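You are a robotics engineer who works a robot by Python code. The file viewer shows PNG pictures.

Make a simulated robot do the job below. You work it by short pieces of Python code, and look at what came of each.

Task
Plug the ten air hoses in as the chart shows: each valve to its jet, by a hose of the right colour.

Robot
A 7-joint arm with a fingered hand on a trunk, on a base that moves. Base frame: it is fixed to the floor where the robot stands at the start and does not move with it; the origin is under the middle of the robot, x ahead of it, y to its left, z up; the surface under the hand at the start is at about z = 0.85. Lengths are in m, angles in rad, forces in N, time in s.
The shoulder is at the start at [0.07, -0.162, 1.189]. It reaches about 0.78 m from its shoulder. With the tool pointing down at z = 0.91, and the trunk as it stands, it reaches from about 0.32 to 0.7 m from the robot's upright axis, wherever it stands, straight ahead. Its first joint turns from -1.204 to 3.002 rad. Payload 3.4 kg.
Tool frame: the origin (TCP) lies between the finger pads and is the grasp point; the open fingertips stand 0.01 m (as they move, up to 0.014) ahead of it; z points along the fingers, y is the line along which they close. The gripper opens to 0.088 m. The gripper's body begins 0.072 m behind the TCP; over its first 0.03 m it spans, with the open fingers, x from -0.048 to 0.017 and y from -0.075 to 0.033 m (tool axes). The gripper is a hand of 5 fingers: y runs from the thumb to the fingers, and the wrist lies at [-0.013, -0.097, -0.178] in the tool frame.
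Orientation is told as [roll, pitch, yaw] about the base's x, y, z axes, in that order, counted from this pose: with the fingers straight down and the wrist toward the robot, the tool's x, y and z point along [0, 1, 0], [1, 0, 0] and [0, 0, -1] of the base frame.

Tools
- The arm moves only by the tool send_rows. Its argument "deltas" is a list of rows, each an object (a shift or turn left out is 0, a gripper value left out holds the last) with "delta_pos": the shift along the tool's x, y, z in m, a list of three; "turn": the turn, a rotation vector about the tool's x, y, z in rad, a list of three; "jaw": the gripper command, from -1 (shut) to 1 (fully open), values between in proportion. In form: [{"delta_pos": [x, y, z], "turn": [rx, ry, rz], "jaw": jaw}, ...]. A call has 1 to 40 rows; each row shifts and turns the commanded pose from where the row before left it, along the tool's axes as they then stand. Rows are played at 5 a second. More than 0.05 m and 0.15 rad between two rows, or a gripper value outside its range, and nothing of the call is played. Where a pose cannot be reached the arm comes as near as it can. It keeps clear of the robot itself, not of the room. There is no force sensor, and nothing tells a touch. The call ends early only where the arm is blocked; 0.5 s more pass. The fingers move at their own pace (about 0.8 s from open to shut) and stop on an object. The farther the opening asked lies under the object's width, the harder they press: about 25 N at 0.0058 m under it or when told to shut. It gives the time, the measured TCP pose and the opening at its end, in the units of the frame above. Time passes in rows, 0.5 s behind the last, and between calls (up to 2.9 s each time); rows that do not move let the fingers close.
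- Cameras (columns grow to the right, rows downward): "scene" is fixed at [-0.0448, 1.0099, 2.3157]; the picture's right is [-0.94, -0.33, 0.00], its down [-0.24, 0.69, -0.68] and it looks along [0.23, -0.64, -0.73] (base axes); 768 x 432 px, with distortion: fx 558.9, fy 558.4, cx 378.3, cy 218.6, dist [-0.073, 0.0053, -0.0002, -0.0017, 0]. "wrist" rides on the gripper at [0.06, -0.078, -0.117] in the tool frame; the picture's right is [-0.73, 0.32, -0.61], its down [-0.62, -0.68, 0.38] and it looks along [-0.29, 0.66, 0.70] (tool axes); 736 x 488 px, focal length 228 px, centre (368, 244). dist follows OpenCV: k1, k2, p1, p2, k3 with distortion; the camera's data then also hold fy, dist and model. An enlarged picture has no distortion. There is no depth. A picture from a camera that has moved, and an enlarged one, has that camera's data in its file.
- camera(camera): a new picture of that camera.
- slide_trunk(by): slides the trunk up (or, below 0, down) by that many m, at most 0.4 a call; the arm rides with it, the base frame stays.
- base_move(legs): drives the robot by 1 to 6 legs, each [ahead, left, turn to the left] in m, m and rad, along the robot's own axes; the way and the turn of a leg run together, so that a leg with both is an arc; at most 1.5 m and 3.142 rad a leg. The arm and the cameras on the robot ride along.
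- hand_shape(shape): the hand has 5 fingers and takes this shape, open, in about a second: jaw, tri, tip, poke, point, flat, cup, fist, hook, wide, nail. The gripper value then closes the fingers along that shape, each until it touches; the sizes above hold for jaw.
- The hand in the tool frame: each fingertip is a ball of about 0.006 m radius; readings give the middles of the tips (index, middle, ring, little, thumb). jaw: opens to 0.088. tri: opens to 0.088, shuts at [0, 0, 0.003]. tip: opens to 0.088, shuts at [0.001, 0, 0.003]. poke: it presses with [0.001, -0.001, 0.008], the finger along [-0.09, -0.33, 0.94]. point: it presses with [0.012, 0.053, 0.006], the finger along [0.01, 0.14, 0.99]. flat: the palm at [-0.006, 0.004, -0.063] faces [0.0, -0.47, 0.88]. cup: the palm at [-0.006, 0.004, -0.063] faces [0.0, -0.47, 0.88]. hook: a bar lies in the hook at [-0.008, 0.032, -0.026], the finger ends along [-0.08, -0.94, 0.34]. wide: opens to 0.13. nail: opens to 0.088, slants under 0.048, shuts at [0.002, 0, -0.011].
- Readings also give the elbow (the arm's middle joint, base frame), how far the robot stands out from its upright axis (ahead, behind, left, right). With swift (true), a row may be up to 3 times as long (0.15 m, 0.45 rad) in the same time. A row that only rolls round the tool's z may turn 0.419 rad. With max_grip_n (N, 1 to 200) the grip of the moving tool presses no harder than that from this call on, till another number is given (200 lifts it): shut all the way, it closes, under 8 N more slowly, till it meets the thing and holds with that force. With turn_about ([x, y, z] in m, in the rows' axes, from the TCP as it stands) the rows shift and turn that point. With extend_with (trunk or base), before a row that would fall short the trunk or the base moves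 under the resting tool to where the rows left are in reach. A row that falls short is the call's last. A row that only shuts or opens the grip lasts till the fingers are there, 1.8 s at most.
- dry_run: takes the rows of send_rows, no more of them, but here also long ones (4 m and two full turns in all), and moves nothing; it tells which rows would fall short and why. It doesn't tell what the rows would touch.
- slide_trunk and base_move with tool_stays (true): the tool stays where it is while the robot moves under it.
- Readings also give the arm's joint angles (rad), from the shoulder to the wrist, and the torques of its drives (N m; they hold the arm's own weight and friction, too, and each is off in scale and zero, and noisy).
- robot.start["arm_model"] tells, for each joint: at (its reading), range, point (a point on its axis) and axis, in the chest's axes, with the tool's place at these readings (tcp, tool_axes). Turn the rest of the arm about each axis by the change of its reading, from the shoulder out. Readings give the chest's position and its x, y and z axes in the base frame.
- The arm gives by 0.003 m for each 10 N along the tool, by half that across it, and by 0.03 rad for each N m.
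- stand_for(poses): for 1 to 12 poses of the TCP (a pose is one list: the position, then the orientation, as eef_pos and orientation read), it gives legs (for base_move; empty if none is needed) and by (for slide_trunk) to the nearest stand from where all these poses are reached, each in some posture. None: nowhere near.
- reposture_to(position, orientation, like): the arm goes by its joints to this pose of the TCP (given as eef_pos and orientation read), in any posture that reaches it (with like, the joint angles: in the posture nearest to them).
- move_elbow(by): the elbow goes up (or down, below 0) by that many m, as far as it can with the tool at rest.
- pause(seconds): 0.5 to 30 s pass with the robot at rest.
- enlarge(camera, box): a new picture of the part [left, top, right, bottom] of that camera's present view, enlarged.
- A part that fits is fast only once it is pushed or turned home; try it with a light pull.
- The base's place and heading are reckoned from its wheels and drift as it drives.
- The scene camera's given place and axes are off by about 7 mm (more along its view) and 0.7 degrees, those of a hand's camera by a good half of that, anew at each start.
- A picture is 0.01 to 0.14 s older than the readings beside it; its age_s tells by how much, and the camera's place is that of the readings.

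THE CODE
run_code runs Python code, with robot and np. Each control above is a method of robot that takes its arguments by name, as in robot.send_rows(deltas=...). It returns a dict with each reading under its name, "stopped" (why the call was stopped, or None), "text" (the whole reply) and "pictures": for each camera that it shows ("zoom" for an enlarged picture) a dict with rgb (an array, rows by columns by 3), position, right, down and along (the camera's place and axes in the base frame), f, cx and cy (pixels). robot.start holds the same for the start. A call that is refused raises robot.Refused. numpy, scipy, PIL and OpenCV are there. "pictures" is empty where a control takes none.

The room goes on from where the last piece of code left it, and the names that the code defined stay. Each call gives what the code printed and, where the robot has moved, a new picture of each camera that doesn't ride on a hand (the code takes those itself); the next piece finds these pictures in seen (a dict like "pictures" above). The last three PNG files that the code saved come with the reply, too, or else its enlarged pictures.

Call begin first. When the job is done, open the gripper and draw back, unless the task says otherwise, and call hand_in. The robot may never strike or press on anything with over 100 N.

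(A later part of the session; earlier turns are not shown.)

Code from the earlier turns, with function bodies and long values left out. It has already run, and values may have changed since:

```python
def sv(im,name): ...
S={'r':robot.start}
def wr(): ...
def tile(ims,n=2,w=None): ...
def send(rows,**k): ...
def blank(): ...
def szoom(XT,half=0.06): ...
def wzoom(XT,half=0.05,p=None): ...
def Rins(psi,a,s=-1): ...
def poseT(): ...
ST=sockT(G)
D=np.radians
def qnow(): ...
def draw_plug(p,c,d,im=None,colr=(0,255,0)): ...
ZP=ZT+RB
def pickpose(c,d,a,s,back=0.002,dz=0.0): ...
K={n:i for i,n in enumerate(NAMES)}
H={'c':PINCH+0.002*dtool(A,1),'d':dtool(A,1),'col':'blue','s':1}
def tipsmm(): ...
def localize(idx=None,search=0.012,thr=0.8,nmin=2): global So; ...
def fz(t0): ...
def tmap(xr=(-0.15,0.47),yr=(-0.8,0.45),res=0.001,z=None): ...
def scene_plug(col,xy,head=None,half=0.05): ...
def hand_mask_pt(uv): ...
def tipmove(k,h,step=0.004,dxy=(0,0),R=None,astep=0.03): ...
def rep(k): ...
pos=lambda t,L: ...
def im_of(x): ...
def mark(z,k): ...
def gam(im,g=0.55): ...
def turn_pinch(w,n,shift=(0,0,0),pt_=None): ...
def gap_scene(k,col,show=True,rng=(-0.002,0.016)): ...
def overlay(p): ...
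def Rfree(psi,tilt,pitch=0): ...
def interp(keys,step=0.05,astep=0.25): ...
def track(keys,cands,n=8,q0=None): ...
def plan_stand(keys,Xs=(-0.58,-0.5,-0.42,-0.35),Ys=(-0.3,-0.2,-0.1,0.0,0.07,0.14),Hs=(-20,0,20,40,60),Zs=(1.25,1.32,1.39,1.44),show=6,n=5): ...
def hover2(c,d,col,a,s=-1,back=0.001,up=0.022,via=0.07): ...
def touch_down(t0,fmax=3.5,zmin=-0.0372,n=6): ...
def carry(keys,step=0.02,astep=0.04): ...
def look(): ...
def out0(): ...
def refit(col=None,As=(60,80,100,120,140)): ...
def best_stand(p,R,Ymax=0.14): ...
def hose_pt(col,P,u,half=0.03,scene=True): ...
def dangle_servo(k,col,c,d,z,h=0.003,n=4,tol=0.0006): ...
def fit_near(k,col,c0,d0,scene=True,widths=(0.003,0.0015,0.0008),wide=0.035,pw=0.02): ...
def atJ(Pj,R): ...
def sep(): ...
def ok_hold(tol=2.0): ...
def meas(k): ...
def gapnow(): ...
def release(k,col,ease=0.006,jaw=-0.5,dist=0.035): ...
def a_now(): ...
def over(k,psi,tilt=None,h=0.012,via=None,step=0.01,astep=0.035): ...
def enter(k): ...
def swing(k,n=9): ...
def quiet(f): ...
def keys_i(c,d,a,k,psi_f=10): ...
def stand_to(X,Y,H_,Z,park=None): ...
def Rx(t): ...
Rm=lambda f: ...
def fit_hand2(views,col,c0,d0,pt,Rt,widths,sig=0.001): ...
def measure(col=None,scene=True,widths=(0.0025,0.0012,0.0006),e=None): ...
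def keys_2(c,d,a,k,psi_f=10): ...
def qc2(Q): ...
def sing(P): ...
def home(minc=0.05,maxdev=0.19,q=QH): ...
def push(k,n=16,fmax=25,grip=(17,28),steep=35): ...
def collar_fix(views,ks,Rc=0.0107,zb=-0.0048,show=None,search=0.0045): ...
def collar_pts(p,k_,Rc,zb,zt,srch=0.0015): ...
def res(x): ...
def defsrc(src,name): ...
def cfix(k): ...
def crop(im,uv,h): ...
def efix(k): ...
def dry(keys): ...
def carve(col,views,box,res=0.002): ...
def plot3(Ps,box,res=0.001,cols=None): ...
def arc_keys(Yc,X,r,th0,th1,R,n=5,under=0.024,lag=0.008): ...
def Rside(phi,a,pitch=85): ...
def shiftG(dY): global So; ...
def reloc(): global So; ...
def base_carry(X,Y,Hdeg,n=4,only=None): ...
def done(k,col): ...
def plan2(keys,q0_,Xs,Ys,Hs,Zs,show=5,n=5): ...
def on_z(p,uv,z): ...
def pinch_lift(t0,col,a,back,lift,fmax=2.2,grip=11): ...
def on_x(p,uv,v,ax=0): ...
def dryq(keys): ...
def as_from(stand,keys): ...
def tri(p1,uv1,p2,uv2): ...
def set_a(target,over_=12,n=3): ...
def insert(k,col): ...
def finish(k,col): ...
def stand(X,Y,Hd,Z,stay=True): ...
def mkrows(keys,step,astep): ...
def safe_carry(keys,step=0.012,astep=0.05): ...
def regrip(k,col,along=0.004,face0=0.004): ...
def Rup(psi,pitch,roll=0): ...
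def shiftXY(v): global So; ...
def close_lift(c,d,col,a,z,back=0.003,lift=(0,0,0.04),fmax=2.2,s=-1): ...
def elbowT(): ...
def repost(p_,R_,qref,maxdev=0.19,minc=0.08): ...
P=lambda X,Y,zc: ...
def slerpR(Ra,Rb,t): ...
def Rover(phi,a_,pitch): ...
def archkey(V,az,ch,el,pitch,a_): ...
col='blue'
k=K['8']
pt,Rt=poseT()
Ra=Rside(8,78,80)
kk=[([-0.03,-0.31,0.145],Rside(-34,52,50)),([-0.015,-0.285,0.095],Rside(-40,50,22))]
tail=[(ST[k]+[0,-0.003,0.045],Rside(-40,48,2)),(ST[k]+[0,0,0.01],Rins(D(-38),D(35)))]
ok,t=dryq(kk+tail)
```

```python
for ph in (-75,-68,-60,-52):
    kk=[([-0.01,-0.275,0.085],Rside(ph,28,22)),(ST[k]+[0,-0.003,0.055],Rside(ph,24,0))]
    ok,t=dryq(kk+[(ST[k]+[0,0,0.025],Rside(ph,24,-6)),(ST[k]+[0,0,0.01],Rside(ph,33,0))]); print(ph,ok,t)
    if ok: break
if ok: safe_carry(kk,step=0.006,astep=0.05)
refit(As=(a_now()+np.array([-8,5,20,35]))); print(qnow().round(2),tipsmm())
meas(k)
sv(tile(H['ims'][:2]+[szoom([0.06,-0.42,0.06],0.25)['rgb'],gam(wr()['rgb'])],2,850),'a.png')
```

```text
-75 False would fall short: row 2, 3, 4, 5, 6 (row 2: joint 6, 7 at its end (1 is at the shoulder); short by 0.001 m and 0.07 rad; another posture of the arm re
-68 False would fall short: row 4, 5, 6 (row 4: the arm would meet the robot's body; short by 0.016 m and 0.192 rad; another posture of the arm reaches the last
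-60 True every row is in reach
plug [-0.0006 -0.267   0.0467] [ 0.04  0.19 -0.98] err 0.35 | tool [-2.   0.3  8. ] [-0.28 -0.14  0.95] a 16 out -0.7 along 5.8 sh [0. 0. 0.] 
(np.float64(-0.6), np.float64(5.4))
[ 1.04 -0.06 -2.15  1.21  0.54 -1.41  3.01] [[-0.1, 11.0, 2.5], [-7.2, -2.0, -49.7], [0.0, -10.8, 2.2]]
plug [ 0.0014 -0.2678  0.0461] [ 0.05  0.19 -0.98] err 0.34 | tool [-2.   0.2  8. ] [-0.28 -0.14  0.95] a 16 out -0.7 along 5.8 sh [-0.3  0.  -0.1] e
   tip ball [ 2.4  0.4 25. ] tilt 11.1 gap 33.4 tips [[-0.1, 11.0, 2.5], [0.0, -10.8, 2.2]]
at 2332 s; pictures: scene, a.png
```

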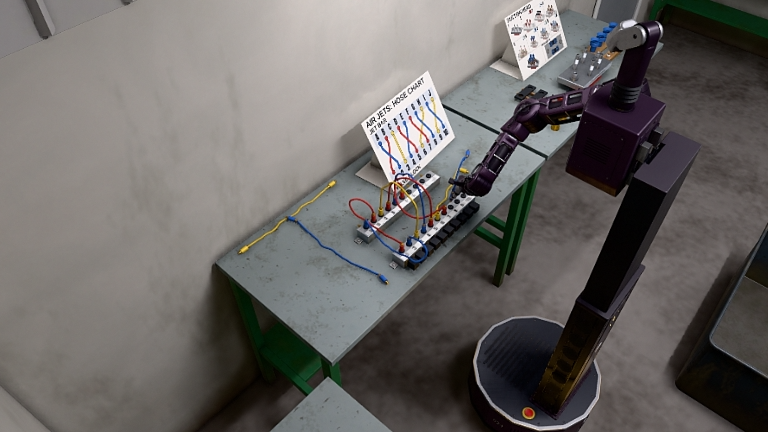

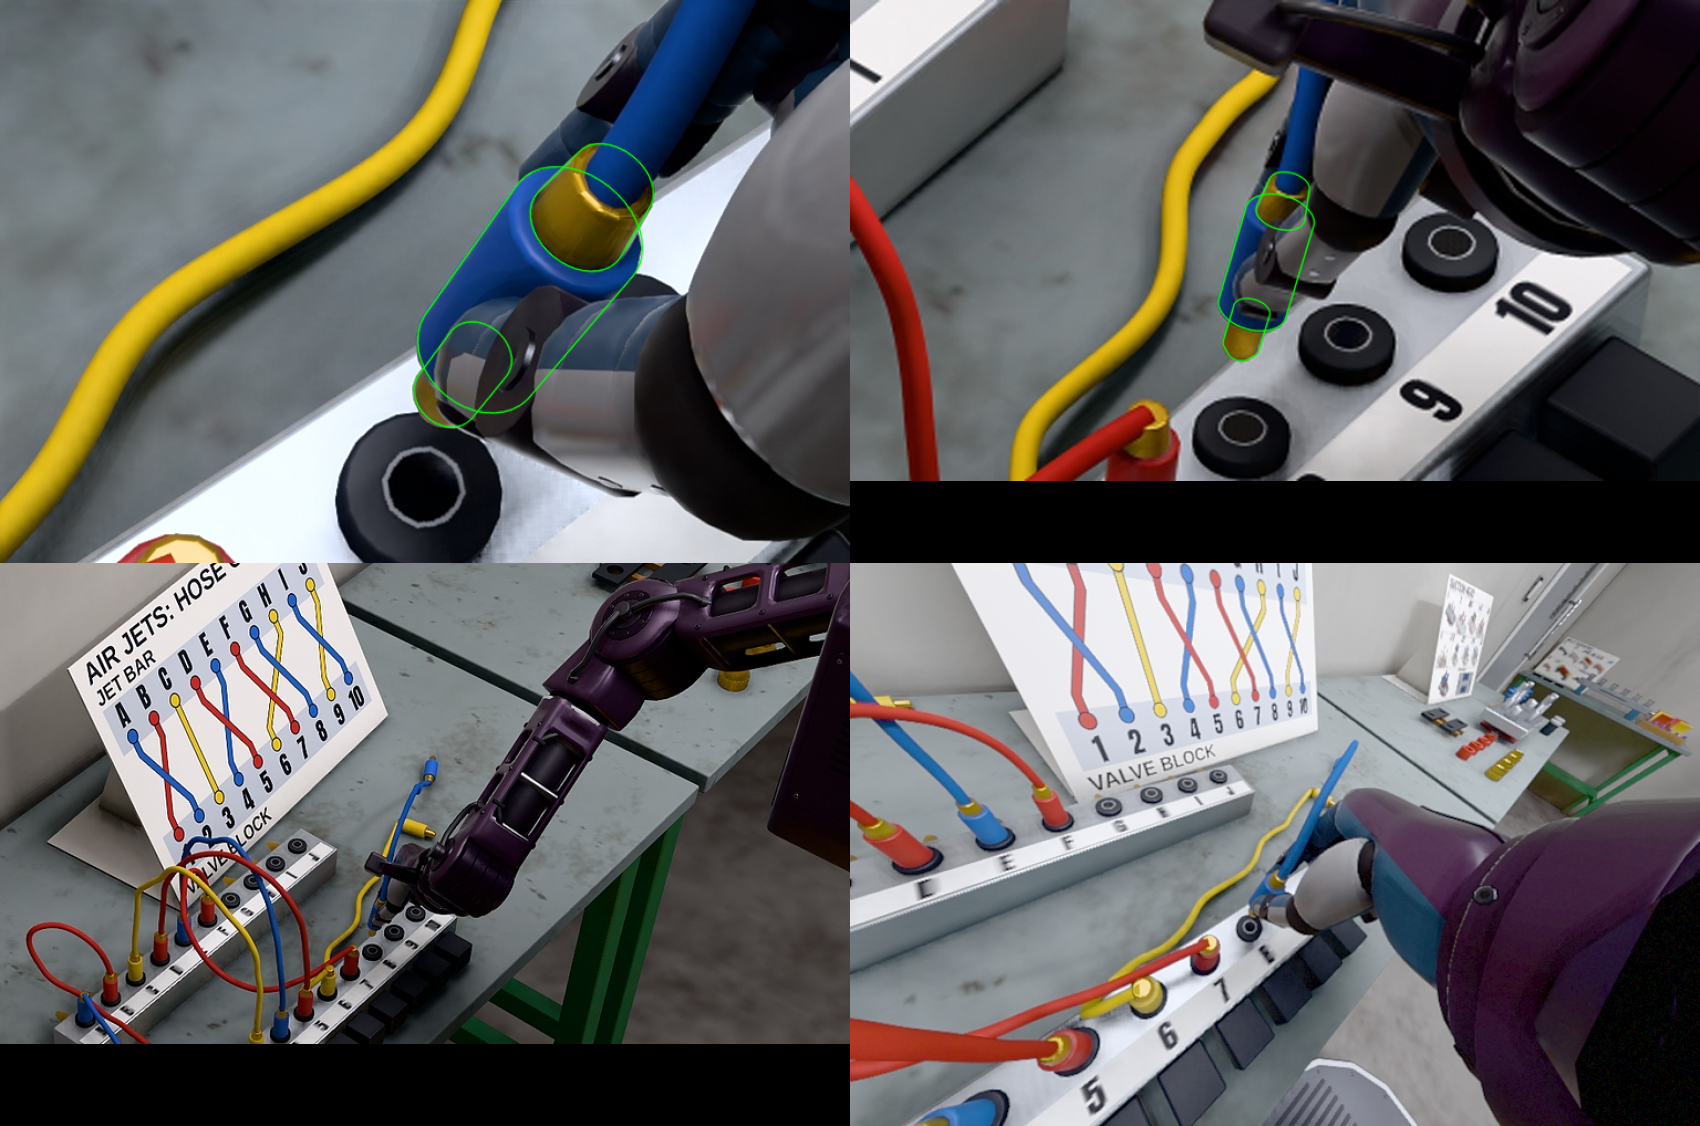

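```python
R1=Rside(-47,22,-2)
print(dryq([(poseT()[0],R1),(ST[k]+[0,0,0.02],R1),(ST[k]+[0,0,0.012],Rside(-47,33,0))]))
tipmove(k,0.014,R=R1,step=0.005); meas(k); print(qnow().round(2))
S['h0']=0.007
try:
    tp=enter(k)
    if np.linalg.norm(tp[:2])<0.0025 and tp[2]<0.002: swing(k)
except Exception as e: print('ERR',e)
print(out0(),qnow().round(2))
sv(tile(H['ims'][:2],2,800),'a.png')
```

```text
(True, 'every row is in reach')
plug [-0.0014 -0.2681  0.0361] [-0.02  0.16 -0.99] err 0.35 | tool [-2.2 -0.   8.7] [-0.28 -0.16  0.95] a 17 out -0.6 along 6.6 sh [-0.2  0.  -0.1] e
   tip ball [-1.8 -0.6 14.9] tilt 9.0 gap 23.3 tips [[-0.1, 11.0, 2.5], [0.0, -10.8, 2.2]]
[ 0.95  0.05 -2.02  1.26  0.28 -1.37  2.76]
plug [ 0.0015 -0.2673  0.0278] [-0.02  0.16 -0.99] err 0.35 | tool [-2.3  0.1  8.9] [-0.28 -0.16  0.95] a 16 out -0.7 along 6.7 sh [-0.5 -0.1 -0.2] e
   tip ball [1.1 0.3 6.6] tilt 9.1 gap 15.0 tips [[-0.1, 11.0, 2.5], [0.0, -10.8, 2.2]]
plug [ 0.0002 -0.267   0.0236] [-0.02  0.11 -0.99] err 0.43 | tool [-1.7 -0.8  7. ] [-0.31 -0.12  0.94] a 18 out -0.5 along 5.0 sh [-0.1 -0.2  0.1] e
   tip ball [-0.1 -0.4  2.2] tilt 6.4 gap 10.7 tips [[-0.1, 11.0, 2.5], [-0.8, -10.9, 1.6]]
fz 1.5
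plug [ 0.0005 -0.2668  0.0232] [-0.01  0.08 -1.  ] err 0.47 | tool [-1.7 -0.6  6.7] [-0.33 -0.09  0.94] a 19 out -0.5 along 4.7 sh [ 0.1 -0.4  0.3] e
   tip ball [ 0.3 -0.9  1.7] tilt 4.4 gap 10.2 tips [[-0.1, 11.0, 2.5], [-0.8, -10.9, 1.6]]
fz 2.1
plug [-0.0001 -0.2665  0.0232] [ 0.01  0.07 -1.  ] err 0.45 | tool [-1.5 -0.5  6.3] [-0.32 -0.08  0.94] a 19 out -0.4 along 4.2 sh [-0.1 -0.4  0.1] e
   tip ball [ 0.1 -0.7  1.8] tilt 4.2 gap 10.3 tips [[-0.1, 11.0, 2.5], [0.2, -10.6, 1.6]]
fz 2.2
plug [-0.0004 -0.2663  0.0227] [ 0.02  0.08 -1.  ] err 0.46 | tool [-1.1  0.   5.8] [-0.32 -0.08  0.95] a 18 out -0.2 along 3.5 sh [-0.2 -0.5  0.1] e
   tip ball [-0.1 -0.4  1.3] tilt 4.6 gap 9.7 tips [[0.8, 11.2, 3.7], [-0.4, -10.3, 1.9]]
fz 5.4
(np.float64(-0.2), np.float64(3.5)) [ 0.88  0.04 -1.96  1.17  0.22 -1.33  2.71]
at 2343 s; pictures: scene, a.png
```

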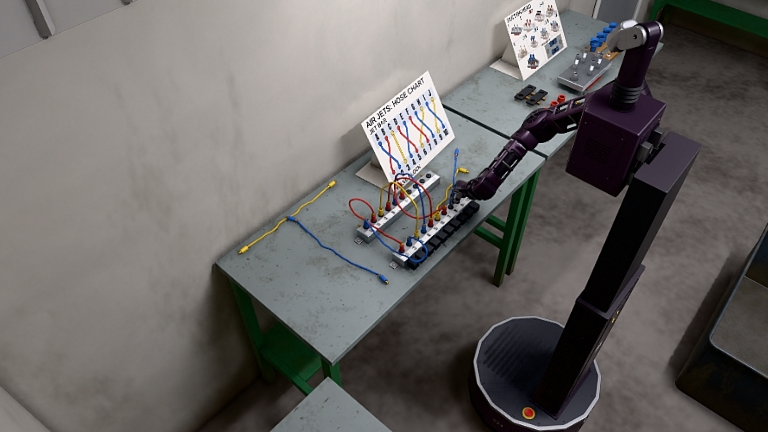

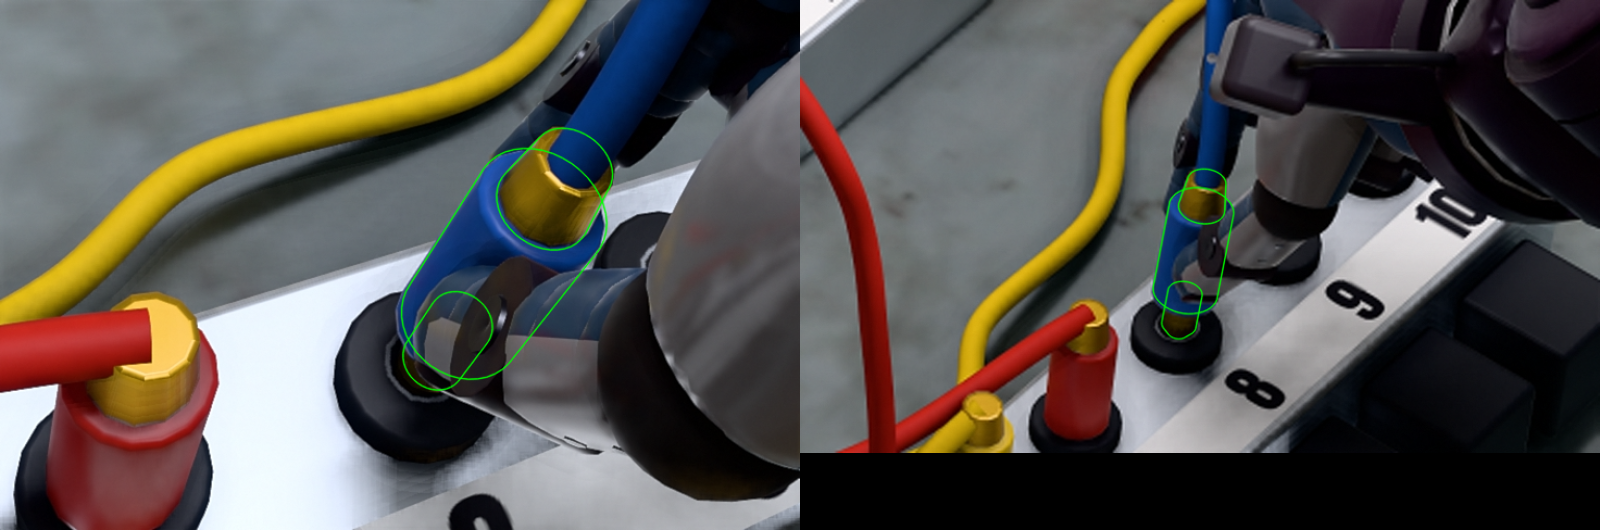

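```python
for i in range(2):
    pt,Rt=poseT(); v=np.clip(-(H['cw']-ST[k])[:2]*0.6,-0.0015,0.0015)
    turn_pinch(Rt[:,1]*D(5.5),3,shift=(v[0],v[1],-0.0004)); meas(k); print('fz %.1f'%fz(S['t0']))
if np.degrees(np.arccos(-H['dw'][2]))<6 and gapnow()<0.0102:
    ok=push(k,grip=(16,26)); print(ok)
sv(tile(H['ims'][:2],2,800),'a.png')
```

```text
plug [-0.0001 -0.2659  0.0214] [-0.    0.06 -1.  ] err 0.47 | tool [-2.2  0.7  6.4] [-0.42 -0.08  0.9 ] a 25 out -0.6 along 4.5 sh [-0.2 -0.5 -0.1] e
   tip ball [-0.1 -0.4 -0.1] tilt 3.6 gap 8.4 tips [[0.8, 11.2, 3.7], [-0.4, -10.3, 1.9]]
fz 5.5
plug [ 0.0002 -0.2657  0.0198] [-0.    0.04 -1.  ] err 0.46 | tool [-3.1  1.1  6.7] [-0.52 -0.07  0.85] a 32 out -0.7 along 5.3 sh [-0.3 -0.7 -0.1] e
   tip ball [ 0.1 -0.6 -1.6] tilt 2.4 gap 6.9 tips [[0.8, 11.2, 3.7], [-1.2, -9.4, 2.3]]
fz 4.0
   gap 6.6 top [ 0.1 -1.6] [0.01  0.035] out -0.6 along 5.0 fz 7.0 tcp z 0.0258 hand 33 err 0.48
   gap 6.6 top [ 0.4 -0.9] [-0.023  0.025] out -0.7 along 4.3 fz 7.5 tcp z 0.0259 hand 33 err 0.47
   gap 6.3 top [ 0.9 -0.5] [-0.001 -0.039] out -0.8 along 3.5 fz 9.4 tcp z 0.0246 hand 33 err 0.49
   gap 5.8 top [ 0.4 -0.3] [ 0.017 -0.047] out -0.6 along 3.5 fz 10.8 tcp z 0.0237 hand 33 err 0.49
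   gap 5.2 top [ 0.2 -0.2] [ 0.023 -0.045] out -0.5 along 3.2 fz 12.2 tcp z 0.0229 hand 33 err 0.50
   gap 5.0 top [ 0.2 -0. ] [ 0.022 -0.044] out -0.4 along 2.6 fz 14.4 tcp z 0.0209 hand 33 err 0.50
   gap 1.8 top [ 0.  -0.1] [ 0.045 -0.042] out -0.3 along 3.1 fz 11.7 tcp z 0.0201 hand 33 err 0.52
   gap 1.6 top [ 0.7 -0.1] [ 0.063 -0.086] out -0.4 along 2.5 fz 12.2 tcp z 0.0185 hand 33 err 0.54
True
at 2353 s; pictures: scene, a.png
```

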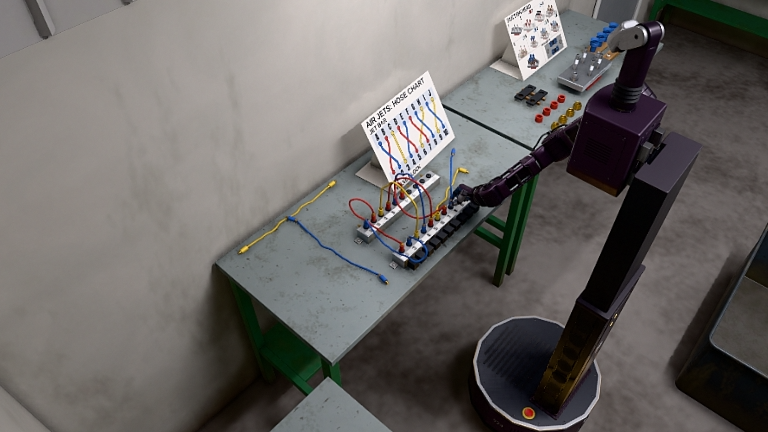

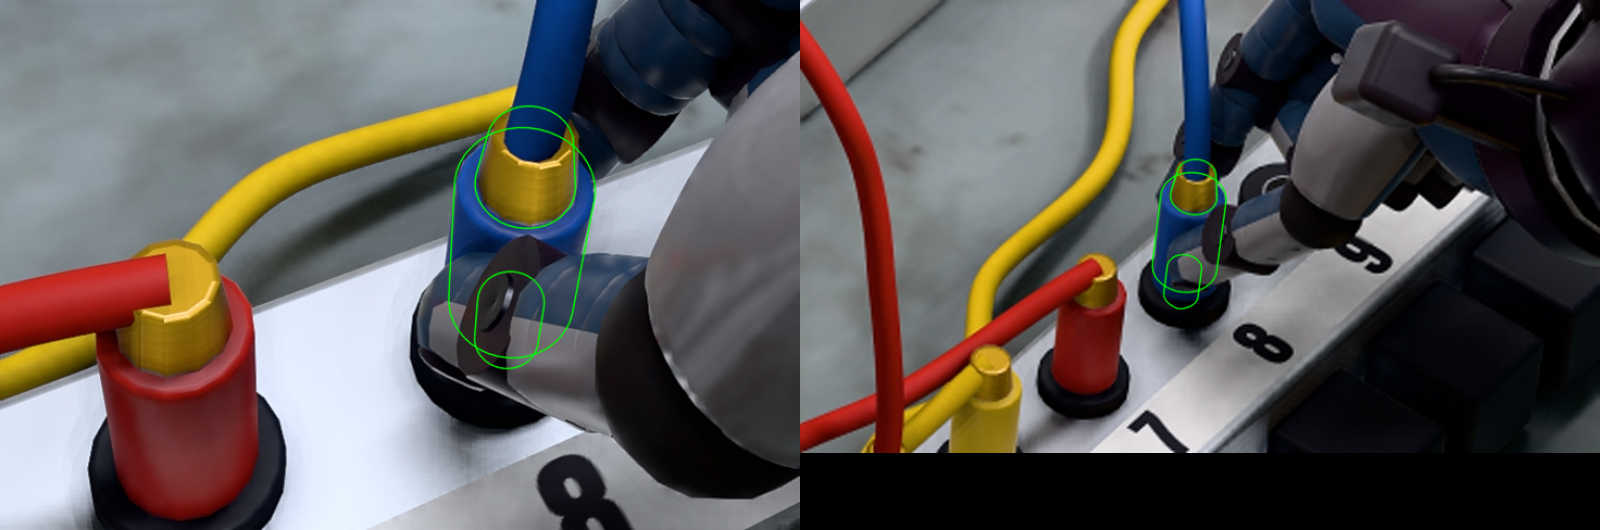

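```python
print(finish(k,col))
pt,Rt=poseT()
kk=[(pt+[-0.03,-0.03,0.04],None),([-0.05,-0.42,0.14],Rins(D(-15),D(20)))]
ok,t=dryq(kk); print(ok,t)
if ok: safe_carry(kk,step=0.015,astep=0.08)
p=localize()
sv(tile([gam(wr()['rgb']),tmap(xr=(-0.1,0.3),yr=(-0.75,-0.1)),gam(wzoom([0.16,-0.52,ZP],0.1)['rgb'])],2,850),'b.png')
```

```text
fz 2.2
8 gap -0.9 mm tilt [0.2 0.5] xy [ 0.5 -0.4] fit 0.41
8 collar gap 0.4 score 0.65 dx 0
(np.float64(-0.0009331961068340011), np.float64(0.0003999999999999993))
True every row is in reach
localized ['9', '10', 'G', 'H', 'I'] res 0.02 shift [-1.4  0.7 -1.1] turn [-0.2 -0.6 -0. ]
at 2361 s; pictures: scene, a.png, b.png
```

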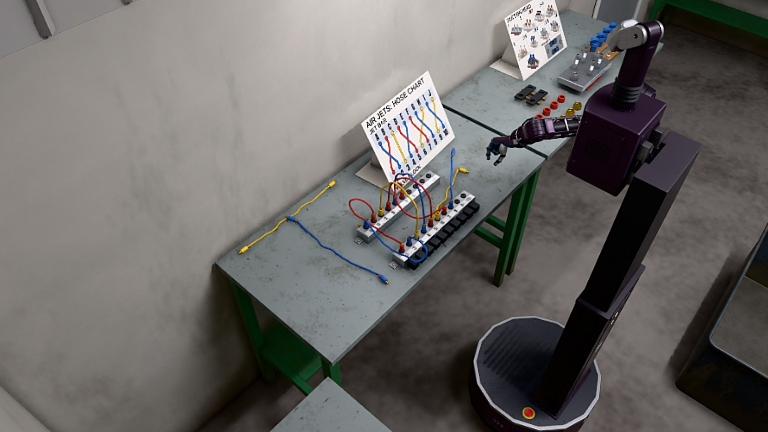

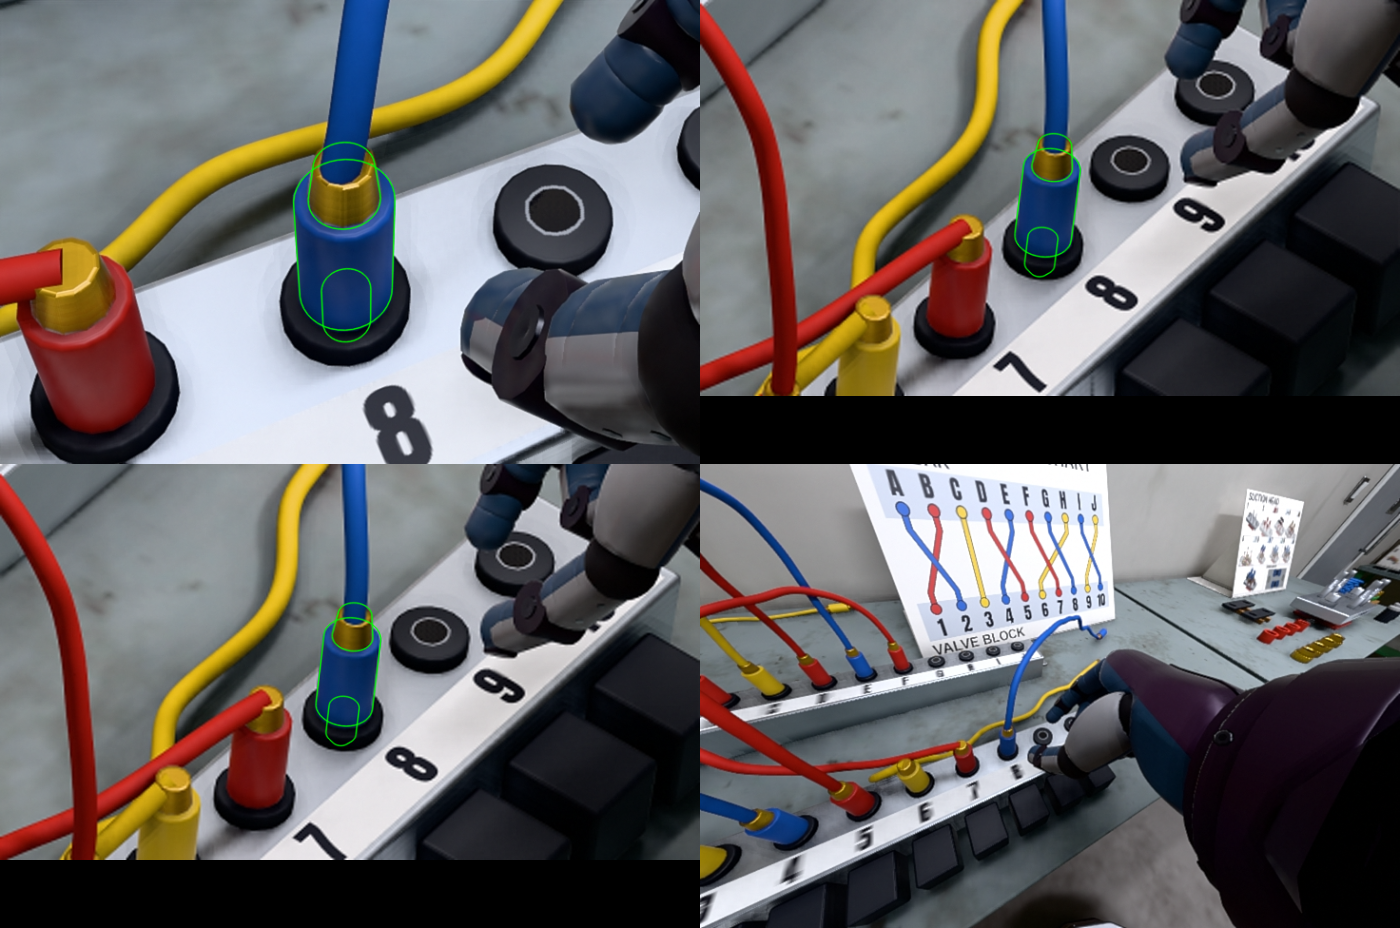

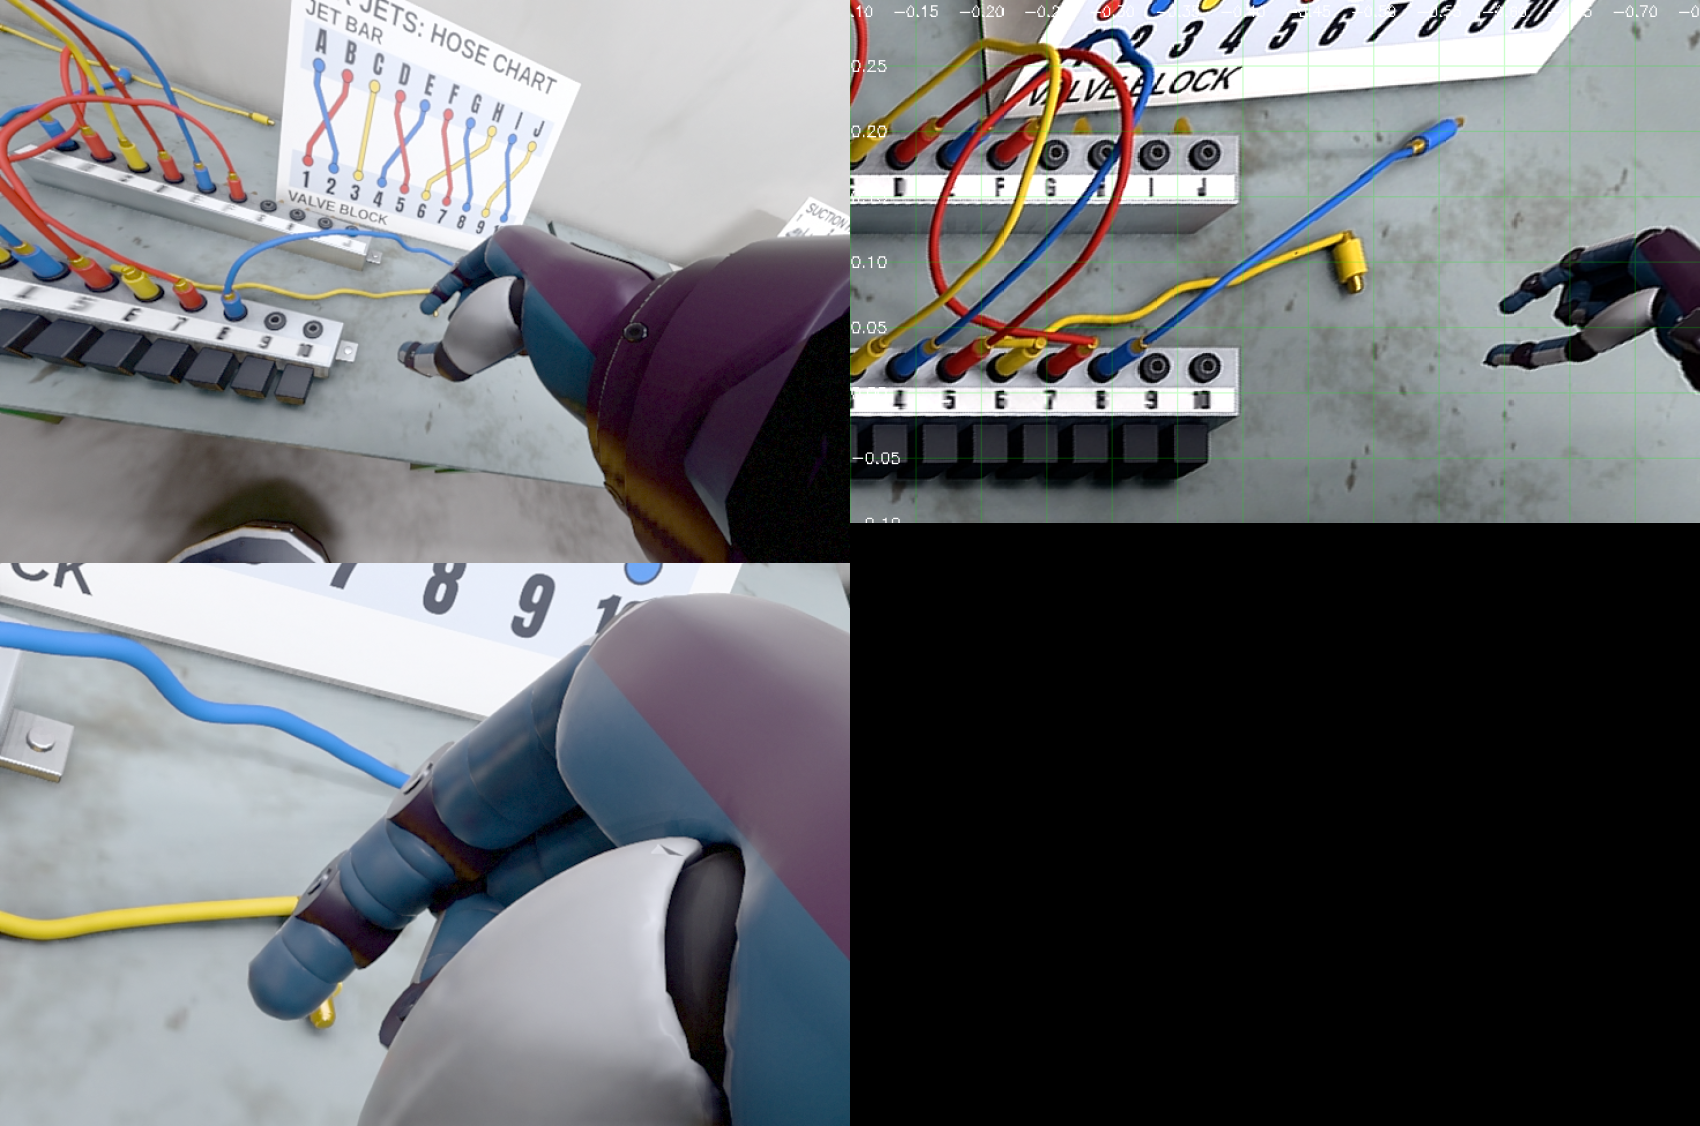

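```python
done(k,col); k=K['G']
c,d=scene_plug('blue',[0.195,-0.545],D(-58))[:2]; print(c,d)
a=D(60); pg,Rg=pickpose(c,d,a,-1,0.002)
def kW(pg,Rg,k,psi=10): 
    Y=ST[k][1]
    return [(pg+[0,0,0.07],Rg),(pg,Rg),(pg+[-0.005,0.01,0.04],Rg),([0.18,-0.47,0.09],Rins(D(22),D(25))),([0.17,-0.36,0.15],Rins(D(15),D(50))),([0.16,Y-0.01,0.13],Rins(D(psi),D(52))),(ST[k]+[0,0,0.035],Rins(D(psi),D(54))),(ST[k]+[0,0,0.01],Rins(D(psi),D(33)))]
kk=kW(pg,Rg,k); print(dryq([([0.05,-0.5,0.16],Rins(D(10),D(0)))]+kk))
cand,QS=plan2(kk,[0.6,0.6,-1.0,1.4,0.0,-0.9,0.8],(-0.5,-0.45,-0.4,-0.35),(-0.38,-0.31,-0.24,-0.17),(-15,0,15),(1.28,1.34,1.40))
print(QS[::4].round(2)); blank()
```

```text
scene plug [ 0.1945 -0.5446 -0.0381] [ 0.502 -0.865  0.   ] 0.35
[ 0.1945 -0.5446 -0.0381] [ 0.5016 -0.8651  0.    ]
(False, 'would fall short: row 5, 6, 7, 8, 9, 10, 11, 12, 13, 14, 15, 16, 17, 18, 19 (row 5: the arm is stretched; short by 0.026 m and 0.087 rad; the last pos')
[-0.35 -0.31] 0 1.34 score 0.54 worst 0.33 [ 0.68  0.82 -1.16  1.63  0.21 -0.87  0.42] [ 0.71  0.33 -1.26  1.35  0.56 -0.56  1.13]
[-0.4  -0.31] 0 1.34 score 0.57 worst 0.35 [ 0.79  0.71 -1.2   1.39  0.31 -0.78  0.33] [ 0.84  0.24 -1.33  1.07  0.85 -0.44  0.92]
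[-0.35 -0.38] 15 1.4 score 0.59 worst 0.38 [ 0.44  0.87 -1.07  1.6  -0.03 -0.9   0.73] [ 0.55  0.33 -1.1   1.17  0.29 -0.45  1.32]
[-0.35 -0.24] 0 1.4 score 0.60 worst 0.38 [ 0.63  0.84 -1.19  1.33  0.18 -0.54  0.44] [ 0.56  0.38 -1.09  1.16  0.9  -0.39  0.6 ]
[-0.4  -0.31] 0 1.28 score 0.61 worst 0.38 [ 0.86  0.79 -1.15  1.56  0.42 -0.92  0.26] [ 0.93  0.33 -1.36  1.3   0.79 -0.58  1.1 ]
[[ 0.68  0.82 -1.16  1.63  0.21 -0.87  0.42]
 [ 0.77  0.83 -1.26  1.59  0.46 -0.75  0.49]
 [ 0.88  0.87 -1.19  1.5   1.64 -0.63  0.15]
 [ 0.84  0.64 -1.23  1.64  1.17 -0.44  0.92]
 [ 0.77  0.39 -1.38  1.33  0.74 -0.32  1.17]]
at 2361 s; pictures: scene, n.png
```

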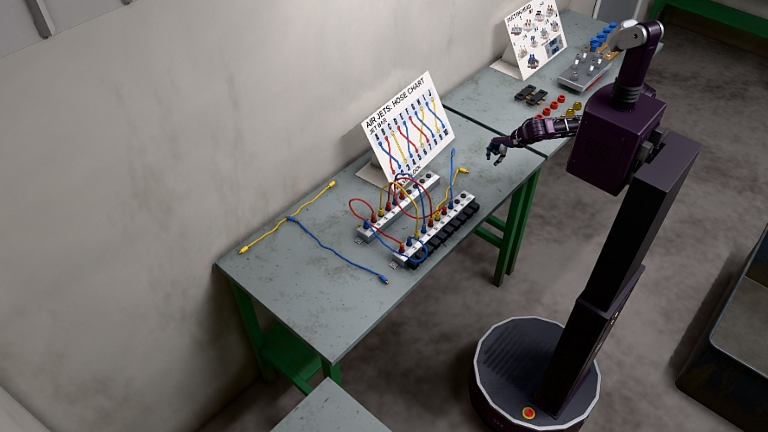

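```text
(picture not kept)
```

```python
safe_carry([([0.04,-0.50,0.17],Rins(D(5),D(8)))],step=0.02,astep=0.08)
stand(-0.39,-0.31,0,1.35,stay=True)
p=localize(search=0.015)
print(dryq(kk))
c,d,z=hover2(c,d,col,a,s=-1,back=0.002,via=0.08)
sv(tile([draw_plug(z,c,d),szoom(c+[-0.03,0.05,0.03],0.16)['rgb'],gam(wr()['rgb'])],3,650),'a.png')
```

```text
base [-0.3872 -0.3075 -0.0042] None
chest 1.351 [ 0.58  1.17 -0.85  2.26  0.72 -1.12  1.01] [ 0.04  -0.501  0.174]
localized ['9', 'G', 'H', 'I', 'J'] res 0.01 shift [ 0.5 -1.2  1.5] turn [-1.   1.4  1.4]
(True, 'every row is in reach')
plug [ 0.1959 -0.5453 -0.0381] [ 0.505 -0.863  0.   ] 0.26 q [ 0.68  0.64 -1.16  1.23  0.18 -0.65  0.38]
at 2372 s; pictures: scene, a.png
```

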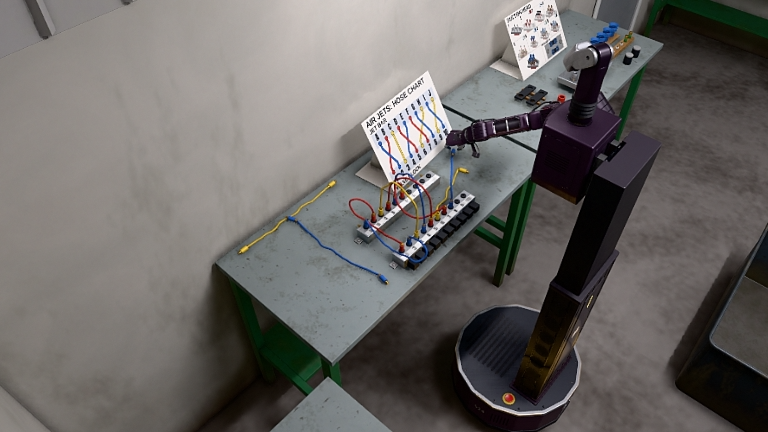

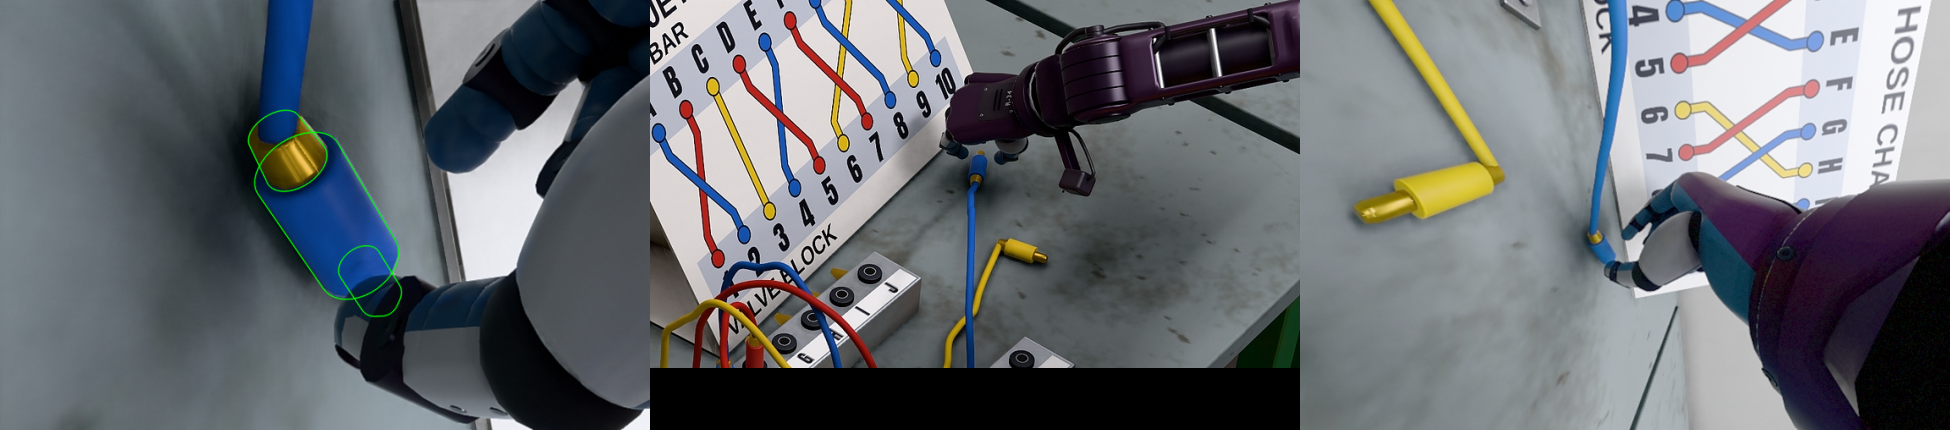

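```python
close_lift(c,d,col,a,z,back=0.001,lift=(-0.006,0.012,0.035))
send([{'jaw':-1}],max_grip_n=15)
kk=[([0.18,-0.49,0.06],Rins(D(25),D(15))),([0.17,-0.42,0.12],Rins(D(18),D(48)))]
ok,t=dryq(kk); print(ok,t)
if ok: safe_carry(kk,step=0.008,astep=0.06)
refit(As=(a_now()+np.array([-15,0,15]))); print(qnow().round(2),tipsmm())
sv(tile([H['ims'][0],szoom([0.08,-0.34,0.08],0.22)['rgb'],gam(wr()['rgb'])],3,650),'a.png')
```

```text
z -0.0329 fz -0.3
 z -0.0329 fz -0.2
 z -0.0358 fz -0.6
 z -0.0365 fz 2.7
[[1.0, 11.1, 1.9], [-7.1, -1.6, -47.9], [0.1, -10.9, 1.2]]
plug [ 0.1919 -0.5322 -0.0065] [ 0.47 -0.88  0.03] err 0.27 | tool [0.7 0.3 3.4] [-0.88 -0.04  0.47] a 62 out 1.0 along 0.1 sh [0. 0. 0.] 
(np.float64(0.7), np.float64(-0.3))
True every row is in reach
plug [ 0.1675 -0.4197  0.117 ] [ 0.1  -0.34 -0.94] err 0.36 | tool [0.  0.8 4.5] [-0.93 -0.01  0.37] a 68 out 1.7 along 1.0 sh [0. 0. 0.] 
(np.float64(0.9), np.float64(0.0))
[ 0.76  0.68 -0.89  1.19  1.9  -0.82 -0.12] [[0.1, 10.9, 3.2], [-6.3, -2.2, -48.9], [-0.6, -11.0, 2.0]]
at 2386 s; pictures: scene, a.png
```

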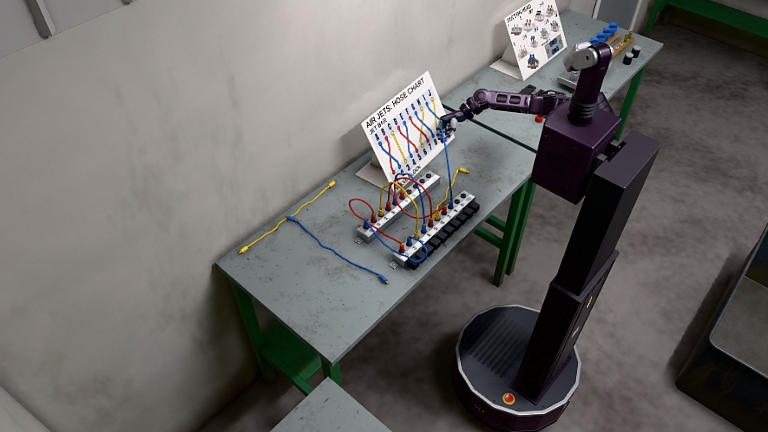

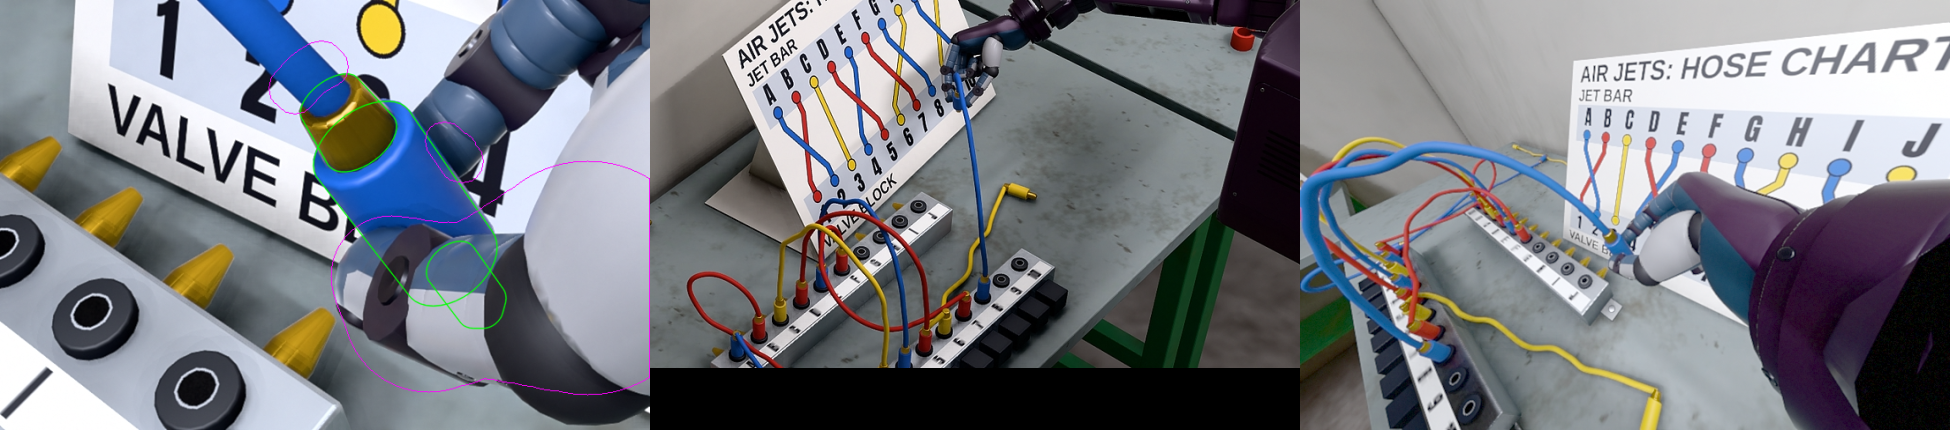

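```python
via=[([0.165,-0.32,0.14],Rins(D(10),D(50))),([0.16,ST[k][1]-0.015,0.10],Rins(D(3),D(52)))]
over(k,0,54,via=via,step=0.008)
print(out0(),qnow().round(2))
sv(tile(H['ims'][:2]+[gam(wr()['rgb']),szoom([0.08,-0.24,0.06],0.18)['rgb']],2,800),'a.png')
```

```text
4 rows every row is in reach
fingertips at the last pose, as now be
plug [ 0.1606 -0.2225  0.0446] [-0.05 -0.17 -0.98] err 0.39 | tool [0.7 1.  4.2] [-0.9  -0.05  0.44] a 64 out 1.7 along 0.3 sh [0. 0. 0.] 
(np.float64(0.7), np.float64(-0.9))
plug [ 0.1612 -0.2255  0.044 ] [-0.03 -0.18 -0.98] err 0.48 | tool [0.7 1.1 3.9] [-0.9  -0.03  0.43] a 64 out 1.5 along 0.2 sh [ 0.2 -0.   0.1] e
   tip ball [ 1.6 -2.9 22.8] tilt 10.5 gap 31.2 tips [[-0.7, 12.3, 2.7], [0.2, -11.4, 1.5]]
(np.float64(0.4), np.float64(-1.1)) [ 0.63  0.31 -1.09  1.21  0.88 -0.27  0.97]
at 2393 s; pictures: scene, a.png
```

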